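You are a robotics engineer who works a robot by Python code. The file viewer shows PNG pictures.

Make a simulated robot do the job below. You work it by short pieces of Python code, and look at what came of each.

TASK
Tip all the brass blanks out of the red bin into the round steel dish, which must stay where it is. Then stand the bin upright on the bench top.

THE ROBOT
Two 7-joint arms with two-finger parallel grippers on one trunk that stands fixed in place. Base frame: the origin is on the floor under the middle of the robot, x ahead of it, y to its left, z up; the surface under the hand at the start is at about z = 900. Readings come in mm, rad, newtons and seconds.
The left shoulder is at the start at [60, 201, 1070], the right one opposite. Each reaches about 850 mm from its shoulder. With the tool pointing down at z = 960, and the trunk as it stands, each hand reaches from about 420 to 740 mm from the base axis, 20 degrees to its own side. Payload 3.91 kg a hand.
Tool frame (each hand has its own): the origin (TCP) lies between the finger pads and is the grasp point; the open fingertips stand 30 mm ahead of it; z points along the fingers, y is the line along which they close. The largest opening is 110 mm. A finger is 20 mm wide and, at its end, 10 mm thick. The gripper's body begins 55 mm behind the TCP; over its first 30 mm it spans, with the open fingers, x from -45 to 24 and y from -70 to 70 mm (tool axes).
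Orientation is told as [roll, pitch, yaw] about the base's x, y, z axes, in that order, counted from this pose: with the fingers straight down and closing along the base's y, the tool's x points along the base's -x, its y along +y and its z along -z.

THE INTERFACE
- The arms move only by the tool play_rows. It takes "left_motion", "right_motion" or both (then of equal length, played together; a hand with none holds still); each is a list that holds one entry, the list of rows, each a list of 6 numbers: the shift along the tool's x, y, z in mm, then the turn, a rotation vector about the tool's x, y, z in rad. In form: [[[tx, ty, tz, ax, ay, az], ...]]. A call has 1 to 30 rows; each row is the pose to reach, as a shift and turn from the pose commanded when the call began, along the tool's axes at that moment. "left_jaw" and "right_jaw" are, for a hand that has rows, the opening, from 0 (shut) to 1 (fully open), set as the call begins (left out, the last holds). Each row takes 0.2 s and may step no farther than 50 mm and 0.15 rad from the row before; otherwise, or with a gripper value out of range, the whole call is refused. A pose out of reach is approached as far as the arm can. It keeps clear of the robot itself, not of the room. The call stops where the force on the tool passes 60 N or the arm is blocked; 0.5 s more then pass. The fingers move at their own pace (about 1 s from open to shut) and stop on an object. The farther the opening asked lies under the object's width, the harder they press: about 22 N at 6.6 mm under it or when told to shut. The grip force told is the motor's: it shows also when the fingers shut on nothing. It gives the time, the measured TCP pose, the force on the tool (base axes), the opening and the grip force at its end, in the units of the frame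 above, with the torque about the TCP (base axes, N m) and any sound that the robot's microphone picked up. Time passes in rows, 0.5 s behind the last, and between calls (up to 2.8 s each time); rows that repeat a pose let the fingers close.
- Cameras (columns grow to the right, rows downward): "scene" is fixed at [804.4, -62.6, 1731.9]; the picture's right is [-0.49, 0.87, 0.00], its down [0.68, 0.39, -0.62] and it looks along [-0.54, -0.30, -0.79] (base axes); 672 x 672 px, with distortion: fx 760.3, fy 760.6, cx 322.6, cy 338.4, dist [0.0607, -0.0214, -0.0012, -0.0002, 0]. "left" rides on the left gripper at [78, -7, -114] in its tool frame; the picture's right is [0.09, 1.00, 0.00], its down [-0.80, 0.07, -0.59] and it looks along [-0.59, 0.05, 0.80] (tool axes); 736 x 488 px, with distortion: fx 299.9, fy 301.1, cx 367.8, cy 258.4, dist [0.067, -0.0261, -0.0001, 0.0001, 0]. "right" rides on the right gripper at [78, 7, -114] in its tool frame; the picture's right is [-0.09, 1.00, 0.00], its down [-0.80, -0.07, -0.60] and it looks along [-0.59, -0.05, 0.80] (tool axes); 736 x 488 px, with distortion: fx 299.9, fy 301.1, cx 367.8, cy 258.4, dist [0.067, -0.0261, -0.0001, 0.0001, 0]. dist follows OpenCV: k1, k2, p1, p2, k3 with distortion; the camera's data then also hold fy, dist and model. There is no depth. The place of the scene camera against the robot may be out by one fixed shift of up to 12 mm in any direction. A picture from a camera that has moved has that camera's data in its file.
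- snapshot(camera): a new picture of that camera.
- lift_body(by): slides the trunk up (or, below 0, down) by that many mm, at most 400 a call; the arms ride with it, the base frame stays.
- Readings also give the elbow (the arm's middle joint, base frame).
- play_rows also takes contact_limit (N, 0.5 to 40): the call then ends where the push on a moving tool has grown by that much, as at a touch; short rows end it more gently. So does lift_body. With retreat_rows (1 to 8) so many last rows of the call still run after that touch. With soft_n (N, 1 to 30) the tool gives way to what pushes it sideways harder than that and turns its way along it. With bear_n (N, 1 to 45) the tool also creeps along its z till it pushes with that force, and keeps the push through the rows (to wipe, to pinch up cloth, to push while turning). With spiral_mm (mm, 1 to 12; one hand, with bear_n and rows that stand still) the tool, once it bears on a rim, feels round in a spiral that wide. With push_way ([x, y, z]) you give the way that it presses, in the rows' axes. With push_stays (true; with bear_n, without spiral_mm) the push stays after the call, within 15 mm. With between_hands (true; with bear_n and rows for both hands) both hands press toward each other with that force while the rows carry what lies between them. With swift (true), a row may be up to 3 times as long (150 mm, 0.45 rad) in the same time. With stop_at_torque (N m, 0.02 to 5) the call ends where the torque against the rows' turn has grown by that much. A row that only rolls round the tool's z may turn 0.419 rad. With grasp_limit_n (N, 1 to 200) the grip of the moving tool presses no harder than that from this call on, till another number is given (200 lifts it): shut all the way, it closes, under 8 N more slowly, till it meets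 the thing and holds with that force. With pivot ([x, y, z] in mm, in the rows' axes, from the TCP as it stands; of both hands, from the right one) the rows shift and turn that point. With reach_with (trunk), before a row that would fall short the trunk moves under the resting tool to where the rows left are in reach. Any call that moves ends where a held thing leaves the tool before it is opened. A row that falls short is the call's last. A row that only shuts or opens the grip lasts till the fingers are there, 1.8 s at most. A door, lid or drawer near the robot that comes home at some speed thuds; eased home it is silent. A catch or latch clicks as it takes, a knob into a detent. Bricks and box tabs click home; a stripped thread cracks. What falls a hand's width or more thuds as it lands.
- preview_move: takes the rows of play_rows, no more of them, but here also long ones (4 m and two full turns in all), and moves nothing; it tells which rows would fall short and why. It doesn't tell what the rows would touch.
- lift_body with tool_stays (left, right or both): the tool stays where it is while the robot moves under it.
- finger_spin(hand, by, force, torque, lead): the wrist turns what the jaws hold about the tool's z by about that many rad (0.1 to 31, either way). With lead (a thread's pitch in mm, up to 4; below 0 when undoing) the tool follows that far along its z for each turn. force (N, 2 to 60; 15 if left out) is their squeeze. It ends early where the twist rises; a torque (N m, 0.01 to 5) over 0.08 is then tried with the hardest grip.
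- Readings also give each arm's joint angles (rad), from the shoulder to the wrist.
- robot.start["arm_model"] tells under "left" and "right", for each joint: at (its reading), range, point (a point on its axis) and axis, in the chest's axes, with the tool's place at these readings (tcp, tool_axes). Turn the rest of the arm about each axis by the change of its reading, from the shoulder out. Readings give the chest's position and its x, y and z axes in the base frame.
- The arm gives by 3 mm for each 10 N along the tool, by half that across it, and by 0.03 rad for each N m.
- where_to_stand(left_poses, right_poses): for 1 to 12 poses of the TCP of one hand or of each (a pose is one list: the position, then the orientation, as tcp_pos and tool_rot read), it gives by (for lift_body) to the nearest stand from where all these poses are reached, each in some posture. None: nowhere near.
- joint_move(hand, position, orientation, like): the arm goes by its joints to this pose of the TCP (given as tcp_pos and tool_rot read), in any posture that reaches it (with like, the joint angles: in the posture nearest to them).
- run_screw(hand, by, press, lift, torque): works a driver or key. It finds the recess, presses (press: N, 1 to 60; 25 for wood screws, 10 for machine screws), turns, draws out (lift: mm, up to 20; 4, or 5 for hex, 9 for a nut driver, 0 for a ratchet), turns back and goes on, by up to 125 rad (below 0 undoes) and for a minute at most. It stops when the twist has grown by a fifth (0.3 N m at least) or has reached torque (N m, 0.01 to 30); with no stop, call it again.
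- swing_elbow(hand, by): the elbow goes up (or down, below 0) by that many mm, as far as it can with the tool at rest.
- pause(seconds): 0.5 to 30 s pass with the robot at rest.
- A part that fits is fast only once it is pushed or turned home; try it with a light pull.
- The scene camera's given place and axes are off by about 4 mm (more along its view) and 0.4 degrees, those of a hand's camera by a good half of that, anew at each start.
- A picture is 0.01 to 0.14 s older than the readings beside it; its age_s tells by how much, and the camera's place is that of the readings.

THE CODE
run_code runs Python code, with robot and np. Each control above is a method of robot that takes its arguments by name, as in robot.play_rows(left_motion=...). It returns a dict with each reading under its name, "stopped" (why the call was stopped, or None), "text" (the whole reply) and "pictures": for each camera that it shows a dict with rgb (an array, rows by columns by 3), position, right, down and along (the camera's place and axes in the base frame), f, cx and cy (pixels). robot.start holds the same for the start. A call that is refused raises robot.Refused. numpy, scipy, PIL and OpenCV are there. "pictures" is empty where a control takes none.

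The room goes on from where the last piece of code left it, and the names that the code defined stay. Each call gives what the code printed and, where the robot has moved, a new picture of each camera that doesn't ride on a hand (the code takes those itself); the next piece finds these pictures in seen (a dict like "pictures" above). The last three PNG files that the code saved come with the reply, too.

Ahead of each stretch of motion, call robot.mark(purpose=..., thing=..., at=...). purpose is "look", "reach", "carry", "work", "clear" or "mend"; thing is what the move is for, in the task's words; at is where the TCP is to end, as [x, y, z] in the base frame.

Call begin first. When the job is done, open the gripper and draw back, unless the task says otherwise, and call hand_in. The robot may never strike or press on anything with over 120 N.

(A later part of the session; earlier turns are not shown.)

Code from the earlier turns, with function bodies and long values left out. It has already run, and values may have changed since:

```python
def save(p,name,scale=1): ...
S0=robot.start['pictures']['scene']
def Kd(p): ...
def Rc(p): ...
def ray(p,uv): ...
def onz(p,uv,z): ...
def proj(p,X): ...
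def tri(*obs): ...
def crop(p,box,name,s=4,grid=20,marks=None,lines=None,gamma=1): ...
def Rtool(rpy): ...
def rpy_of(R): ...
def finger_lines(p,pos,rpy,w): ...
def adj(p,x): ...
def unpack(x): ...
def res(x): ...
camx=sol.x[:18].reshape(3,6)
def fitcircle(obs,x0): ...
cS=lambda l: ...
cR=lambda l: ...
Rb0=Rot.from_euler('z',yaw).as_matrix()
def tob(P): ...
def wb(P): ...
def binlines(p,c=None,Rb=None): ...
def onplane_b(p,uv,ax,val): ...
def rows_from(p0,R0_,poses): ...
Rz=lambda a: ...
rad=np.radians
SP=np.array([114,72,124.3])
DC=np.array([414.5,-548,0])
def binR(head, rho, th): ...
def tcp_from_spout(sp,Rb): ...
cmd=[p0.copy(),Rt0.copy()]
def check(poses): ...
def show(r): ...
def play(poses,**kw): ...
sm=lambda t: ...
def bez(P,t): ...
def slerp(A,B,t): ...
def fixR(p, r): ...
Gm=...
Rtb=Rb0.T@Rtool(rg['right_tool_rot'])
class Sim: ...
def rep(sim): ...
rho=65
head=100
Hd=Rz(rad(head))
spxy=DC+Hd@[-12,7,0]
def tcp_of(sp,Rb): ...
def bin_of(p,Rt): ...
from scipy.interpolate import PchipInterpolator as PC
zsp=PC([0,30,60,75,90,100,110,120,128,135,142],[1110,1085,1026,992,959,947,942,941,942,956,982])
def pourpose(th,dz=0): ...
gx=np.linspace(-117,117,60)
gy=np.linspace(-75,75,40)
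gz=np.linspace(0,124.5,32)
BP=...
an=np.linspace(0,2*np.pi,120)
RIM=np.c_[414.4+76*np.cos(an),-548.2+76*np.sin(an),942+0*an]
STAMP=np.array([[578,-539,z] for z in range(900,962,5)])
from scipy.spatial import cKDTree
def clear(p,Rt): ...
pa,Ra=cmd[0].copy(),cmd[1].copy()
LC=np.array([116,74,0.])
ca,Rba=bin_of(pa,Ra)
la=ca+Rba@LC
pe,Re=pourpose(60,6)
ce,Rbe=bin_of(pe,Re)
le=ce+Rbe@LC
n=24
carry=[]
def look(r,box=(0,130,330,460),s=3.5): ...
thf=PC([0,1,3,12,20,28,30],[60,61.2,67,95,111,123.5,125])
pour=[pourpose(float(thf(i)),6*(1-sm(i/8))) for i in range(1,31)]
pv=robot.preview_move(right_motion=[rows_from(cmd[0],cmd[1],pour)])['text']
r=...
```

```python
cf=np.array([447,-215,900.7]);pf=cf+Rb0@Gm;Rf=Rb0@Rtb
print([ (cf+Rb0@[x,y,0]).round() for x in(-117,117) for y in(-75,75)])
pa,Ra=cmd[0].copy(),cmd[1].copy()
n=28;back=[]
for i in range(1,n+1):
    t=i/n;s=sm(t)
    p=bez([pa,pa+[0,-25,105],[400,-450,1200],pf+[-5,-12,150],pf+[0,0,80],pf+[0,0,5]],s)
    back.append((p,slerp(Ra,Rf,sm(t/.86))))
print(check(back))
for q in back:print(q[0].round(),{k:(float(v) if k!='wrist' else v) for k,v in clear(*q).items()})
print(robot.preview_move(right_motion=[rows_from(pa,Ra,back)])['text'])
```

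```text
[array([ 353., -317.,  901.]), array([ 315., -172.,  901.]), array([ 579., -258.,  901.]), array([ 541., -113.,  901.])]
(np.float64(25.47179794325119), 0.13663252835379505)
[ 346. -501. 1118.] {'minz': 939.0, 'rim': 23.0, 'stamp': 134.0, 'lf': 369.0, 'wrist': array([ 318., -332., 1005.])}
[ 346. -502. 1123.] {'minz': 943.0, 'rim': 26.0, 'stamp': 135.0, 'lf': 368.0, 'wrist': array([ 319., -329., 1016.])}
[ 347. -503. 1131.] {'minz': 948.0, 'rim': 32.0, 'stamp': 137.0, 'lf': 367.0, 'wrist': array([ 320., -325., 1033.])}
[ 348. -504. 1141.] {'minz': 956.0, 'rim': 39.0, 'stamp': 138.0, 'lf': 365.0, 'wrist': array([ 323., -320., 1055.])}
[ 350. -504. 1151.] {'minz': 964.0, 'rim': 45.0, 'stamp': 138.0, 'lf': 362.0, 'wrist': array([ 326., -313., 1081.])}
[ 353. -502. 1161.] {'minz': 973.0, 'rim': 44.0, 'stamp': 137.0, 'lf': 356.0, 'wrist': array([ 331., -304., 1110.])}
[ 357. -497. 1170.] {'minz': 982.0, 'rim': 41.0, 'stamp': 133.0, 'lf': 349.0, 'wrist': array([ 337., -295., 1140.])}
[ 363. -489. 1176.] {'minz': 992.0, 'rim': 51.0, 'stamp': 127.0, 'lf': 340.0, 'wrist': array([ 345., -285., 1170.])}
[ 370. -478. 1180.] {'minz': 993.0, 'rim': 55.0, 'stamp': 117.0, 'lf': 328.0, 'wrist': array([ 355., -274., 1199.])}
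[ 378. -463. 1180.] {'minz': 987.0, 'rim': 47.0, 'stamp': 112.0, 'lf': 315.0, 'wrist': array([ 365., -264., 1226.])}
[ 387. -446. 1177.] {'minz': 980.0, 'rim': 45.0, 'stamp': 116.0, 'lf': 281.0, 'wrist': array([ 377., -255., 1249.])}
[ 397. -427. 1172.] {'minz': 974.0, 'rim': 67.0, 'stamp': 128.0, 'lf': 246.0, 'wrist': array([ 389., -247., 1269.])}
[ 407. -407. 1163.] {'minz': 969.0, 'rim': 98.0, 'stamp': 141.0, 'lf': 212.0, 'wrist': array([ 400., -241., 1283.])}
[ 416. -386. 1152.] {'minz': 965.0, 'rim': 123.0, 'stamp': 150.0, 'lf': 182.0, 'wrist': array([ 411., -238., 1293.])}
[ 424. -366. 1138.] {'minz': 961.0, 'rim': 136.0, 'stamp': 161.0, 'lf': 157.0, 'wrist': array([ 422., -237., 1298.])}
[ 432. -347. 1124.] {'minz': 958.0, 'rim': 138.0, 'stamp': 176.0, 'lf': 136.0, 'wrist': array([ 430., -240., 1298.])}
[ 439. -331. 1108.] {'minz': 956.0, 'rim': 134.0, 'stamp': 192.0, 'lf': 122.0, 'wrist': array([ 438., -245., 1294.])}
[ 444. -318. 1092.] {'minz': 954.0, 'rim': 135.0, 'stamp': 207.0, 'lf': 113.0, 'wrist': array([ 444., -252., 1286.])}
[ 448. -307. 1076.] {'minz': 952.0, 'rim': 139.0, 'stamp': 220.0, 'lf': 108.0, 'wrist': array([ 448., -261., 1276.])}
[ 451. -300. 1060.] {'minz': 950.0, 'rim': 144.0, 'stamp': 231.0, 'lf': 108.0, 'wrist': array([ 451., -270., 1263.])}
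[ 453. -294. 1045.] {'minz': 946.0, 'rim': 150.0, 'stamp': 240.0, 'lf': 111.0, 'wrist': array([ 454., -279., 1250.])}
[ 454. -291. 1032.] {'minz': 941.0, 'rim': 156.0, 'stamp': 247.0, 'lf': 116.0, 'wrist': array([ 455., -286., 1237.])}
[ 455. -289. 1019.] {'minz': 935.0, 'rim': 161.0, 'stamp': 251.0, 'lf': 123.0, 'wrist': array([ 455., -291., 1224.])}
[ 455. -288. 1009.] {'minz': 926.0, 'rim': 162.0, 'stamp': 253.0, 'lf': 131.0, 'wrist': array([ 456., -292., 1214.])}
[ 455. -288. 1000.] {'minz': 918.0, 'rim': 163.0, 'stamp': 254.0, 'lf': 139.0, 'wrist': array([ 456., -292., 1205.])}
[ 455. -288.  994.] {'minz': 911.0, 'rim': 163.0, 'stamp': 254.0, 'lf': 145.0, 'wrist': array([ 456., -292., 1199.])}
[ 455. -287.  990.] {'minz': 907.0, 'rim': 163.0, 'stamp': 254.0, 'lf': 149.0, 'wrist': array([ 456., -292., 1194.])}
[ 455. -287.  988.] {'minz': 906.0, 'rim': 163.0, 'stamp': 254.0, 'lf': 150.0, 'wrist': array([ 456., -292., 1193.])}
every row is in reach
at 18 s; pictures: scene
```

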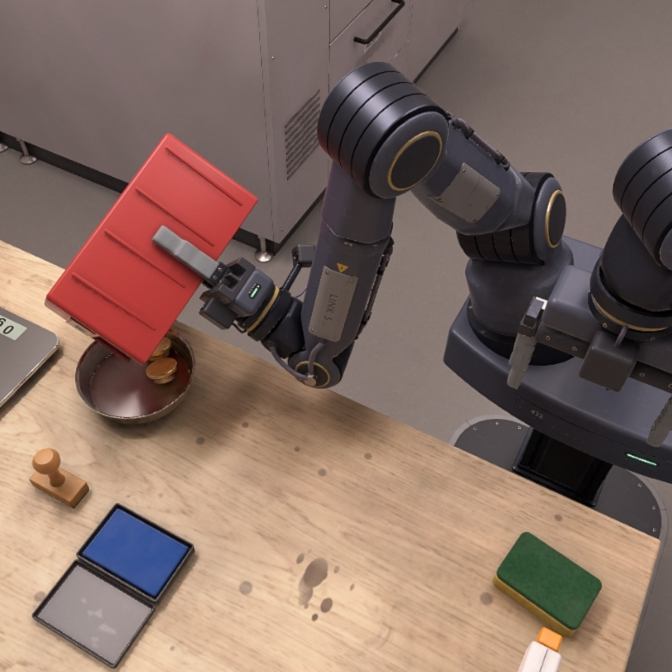

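```python
robot.mark(purpose='carry',thing='red bin',at=[float(v) for v in pf])
r=play(back)
S6,R6=look(r,(40,290,500,672),2.8)
print(bin_of(np.array(r['right_tcp_pos']),Rtool(r['right_tool_rot'])))
```

```text
t: 23.9
left_tcp_pos: [375.3, -41.6, 1201.5]
left_tool_rot: [0.003, 0.003, -0.002]
left_wrist_force: [0.3, -0.5, -0.2]
left_wrist_torque: [0.0, -0.02, 0.0]
left_gripper_width: 109.8
left_grasp_force: 0.1
left_joint angles: [-0.827, 0.49, 0.009, 1.283, -0.237, 1.63, 0.852]
left_elbow: [165.4, 194.5, 1391.4]
right_tcp_pos: [453.8, -286.5, 989.1]
right_tool_rot: [0.015, -0.002, 0.258]
right_wrist_force: [-0.2, -1.5, -3.4]
right_wrist_torque: [-0.23, -0.07, 0.02]
right_gripper_width: 2.9
right_grasp_force: 22.4
right_joint angles: [-0.168, 0.41, -0.344, 1.733, -0.237, 0.984, -0.276]
right_elbow: [193.1, -286.4, 1364.9]
right joints allow a turn about the tool's z of: [3.84, -2.967]
trunk travel left (down, up): [-514.0, 76.0]
chest position: [2.5, -2.2, 1068.9]
chest axes: [[1.0, 0.0, -0.0019], [0.0, 1.0, 0.0008], [0.0019, -0.0008, 1.0]]
spout [ 537.027 -114.891 1030.112] tilt 0.4051418790541801
(array([ 445.711, -214.588,  906.207]), array([[ 0.966, -0.257, -0.003],
       [ 0.257,  0.966,  0.007],
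       [ 0.001, -0.007,  1.   ]]))
at 24 s; pictures: scene, a.png, b.png
```

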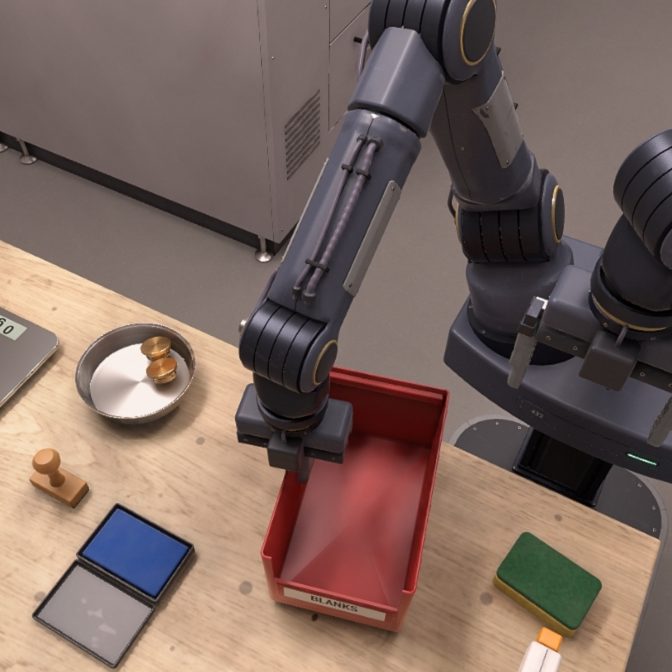

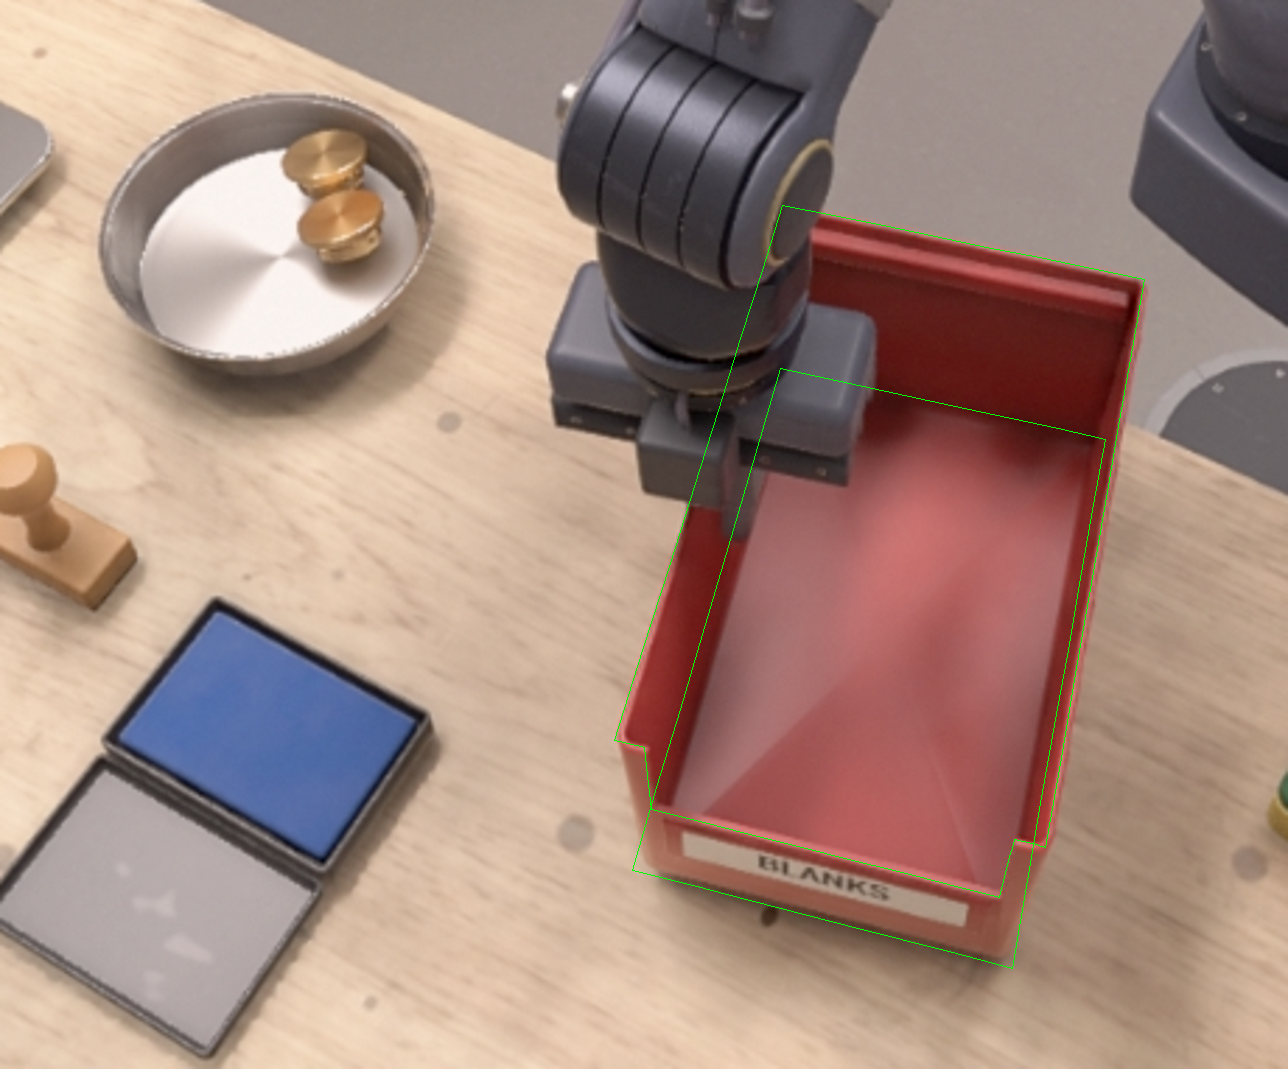

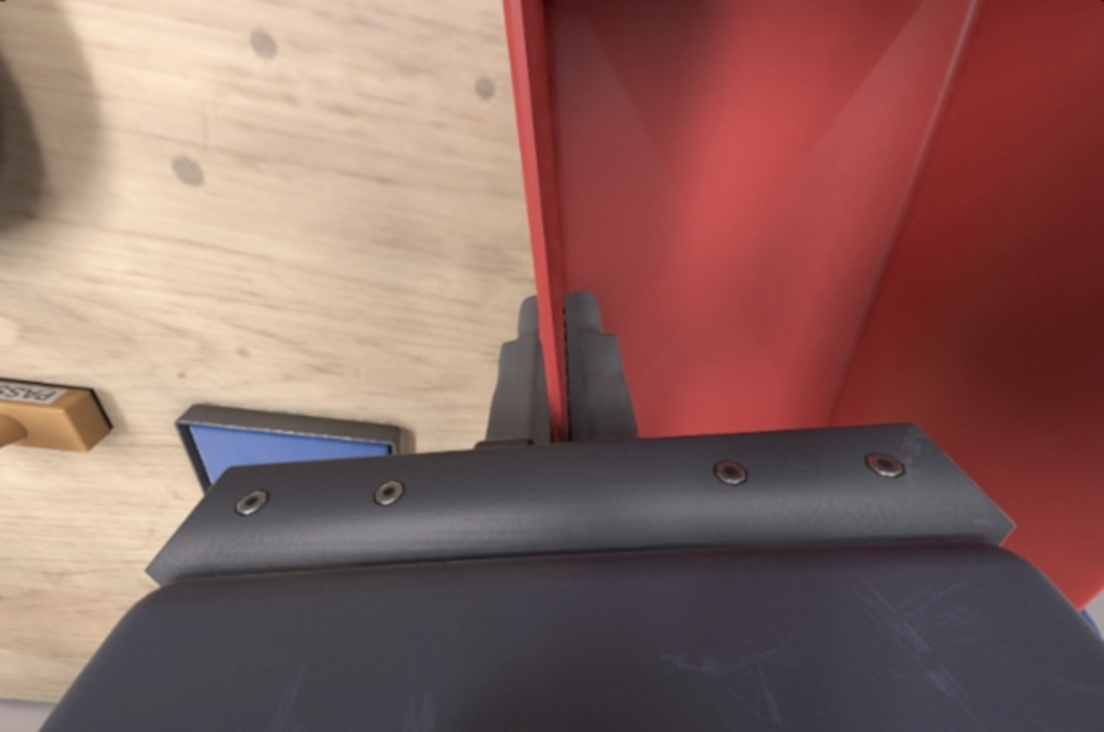

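```python
r=play([(pf+[0,0,z],Rf) for z in(2,-.5,-2,-3)],contact_limit=8)
if r['right_wrist_force'][2]>-1.2:
    pa,Ra=cmd[0].copy(),cmd[1].copy();pu=pa+[-35,-45,175]
    robot.mark(purpose='clear',thing='red bin',at=[float(v) for v in pu])
    r=play([(pa,Ra)],right_jaw=0.45)
    if r['right_gripper_width']>30:
        n=10
        r=play([(bez([pa,pa+[0,0,90],pa+[0,0,150],pu],sm(i/n)),Ra) for i in range(1,n+1)],right_jaw=1.0)
        S7=robot.snapshot(camera='scene')['pictures']['scene'];R7=robot.snapshot(camera='right')['pictures']['right']
        save(R7,'a.png',1.5)
        save(np.hstack([S0['rgb'][300:450,50:220],S7['rgb'][300:450,50:220]]),'b.png',4)
```

```text
t: 25.0
left_tcp_pos: [375.0, -41.5, 1201.6]
left_tool_rot: [0.003, 0.003, -0.002]
left_wrist_force: [0.4, -0.7, 1.1]
left_wrist_torque: [0.02, 0.01, 0.0]
left_gripper_width: 109.8
left_grasp_force: 0.0
left_joint angles: [-0.827, 0.492, 0.009, 1.283, -0.237, 1.63, 0.852]
left_elbow: [165.4, 194.5, 1391.4]
right_tcp_pos: [453.4, -287.5, 983.9]
right_tool_rot: [0.023, -0.003, 0.261]
right_wrist_force: [-0.8, -1.1, 1.5]
right_wrist_torque: [-0.29, -0.2, 0.01]
right_gripper_width: 2.9
right_grasp_force: 22.0
right_joint angles: [-0.152, 0.421, -0.34, 1.735, -0.225, 0.97, -0.291]
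right_elbow: [193.5, -289.9, 1367.6]
right joints allow a turn about the tool's z of: [3.84, -2.967]
trunk travel left (down, up): [-514.0, 76.0]
chest position: [2.2, -2.1, 1069.0]
chest axes: [[1.0, 0.0, -0.0015], [0.0, 1.0, 0.0007], [0.0015, -0.0007, 1.0]]
t: 26.6
left_tcp_pos: [375.2, -41.6, 1201.5]
left_tool_rot: [0.003, 0.003, -0.002]
left_wrist_force: [-0.6, 0.7, 0.4]
left_mean force: [0.07, 0.13, 0.01]
left_wrist_torque: [-0.03, 0.02, 0.03]
left_gripper_width: 109.8
left_grasp_force: 0.1
left_joint angles: [-0.827, 0.492, 0.009, 1.283, -0.237, 1.63, 0.852]
left_elbow: [165.4, 194.5, 1391.4]
right_tcp_pos: [453.1, -287.3, 984.2]
right_tool_rot: [0.023, -0.003, 0.261]
right_wrist_force: [-0.2, 0.4, 1.3]
right_mean force: [0.09, 0.29, -0.77]
right_wrist_torque: [-0.01, 0.01, -0.03]
right_gripper_width: 49.7
right_grasp_force: 0.1
right_joint angles: [-0.152, 0.419, -0.339, 1.735, -0.227, 0.97, -0.293]
right_elbow: [193.5, -289.9, 1367.6]
right joints allow a turn about the tool's z of: [3.84, -2.967]
trunk travel left (down, up): [-514.0, 76.0]
chest position: [2.3, -2.2, 1068.9]
chest axes: [[1.0, 0.0, -0.0017], [0.0, 1.0, 0.0007], [0.0017, -0.0007, 1.0]]
t: 29.0
left_tcp_pos: [375.2, -41.7, 1201.5]
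left_tool_rot: [0.003, 0.003, -0.002]
left_wrist_force: [-0.8, 0.9, -0.8]
left_wrist_torque: [-0.02, -0.02, -0.04]
left_gripper_width: 109.8
left_grasp_force: 0.1
left_joint angles: [-0.826, 0.492, 0.009, 1.281, -0.237, 1.63, 0.852]
left_elbow: [165.4, 194.5, 1391.4]
right_tcp_pos: [420.2, -332.0, 1155.5]
right_tool_rot: [0.024, -0.003, 0.255]
right_wrist_force: [-0.2, -0.3, -0.2]
right_wrist_torque: [0.03, 0.02, 0.0]
right_gripper_width: 109.8
right_grasp_force: 0.1
right_joint angles: [-0.218, 0.147, -0.335, 1.477, -0.278, 1.492, -0.349]
right_elbow: [107.9, -305.6, 1386.5]
right joints allow a turn about the tool's z of: [3.316, -2.618]
trunk travel left (down, up): [-514.0, 76.0]
chest position: [2.1, -2.3, 1068.9]
chest axes: [[1.0, 0.0, -0.0015], [0.0, 1.0, 0.0008], [0.0015, -0.0008, 1.0]]
at 29 s; pictures: scene, a.png, b.png
```

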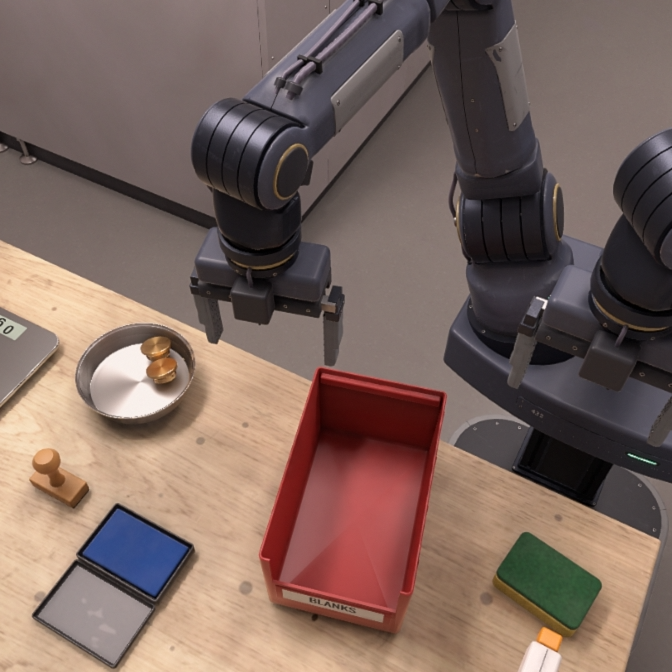

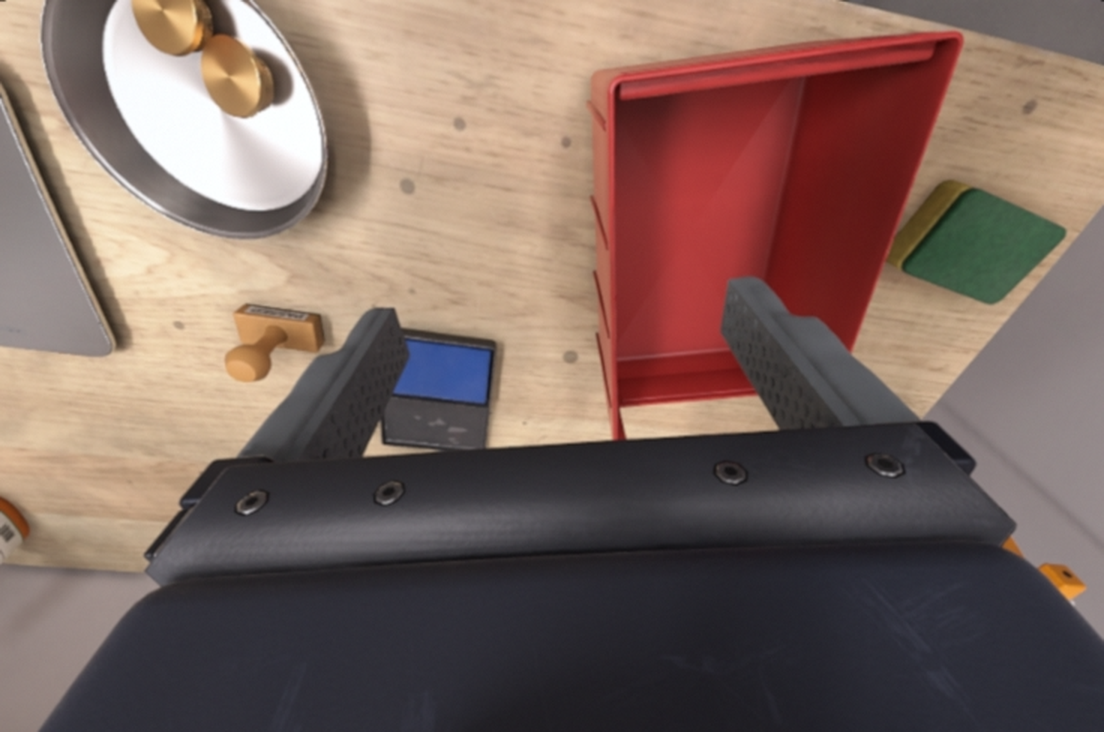

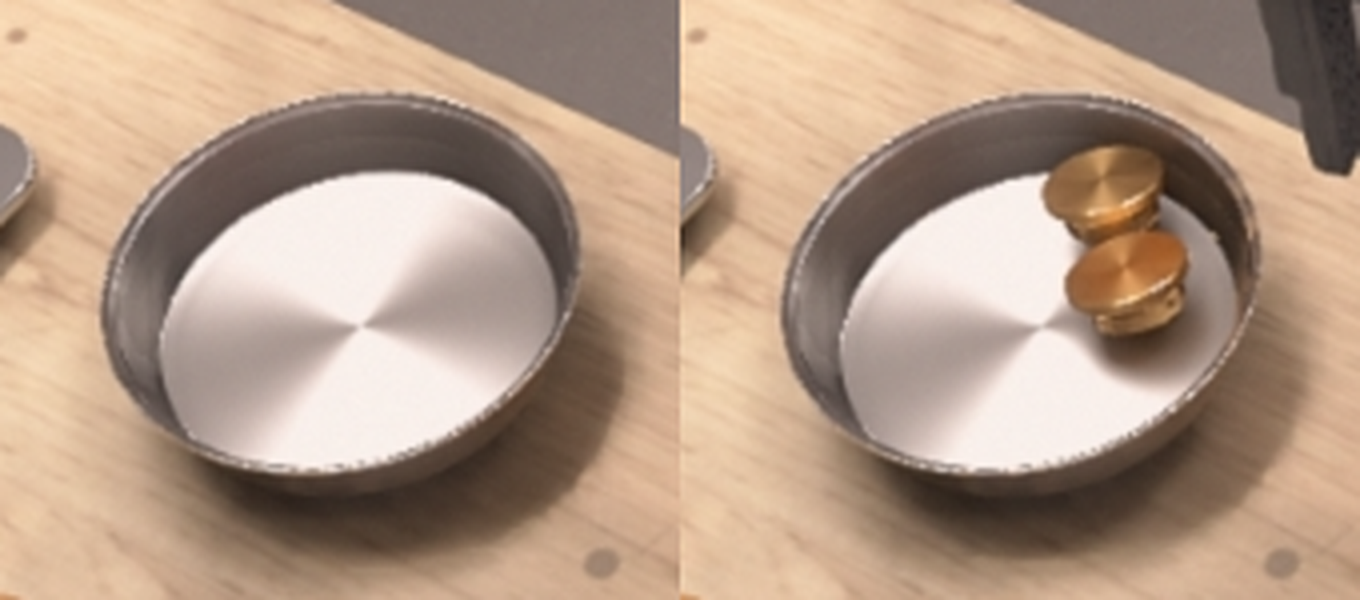

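Request:
hand_in()

```text
Handed in.
```

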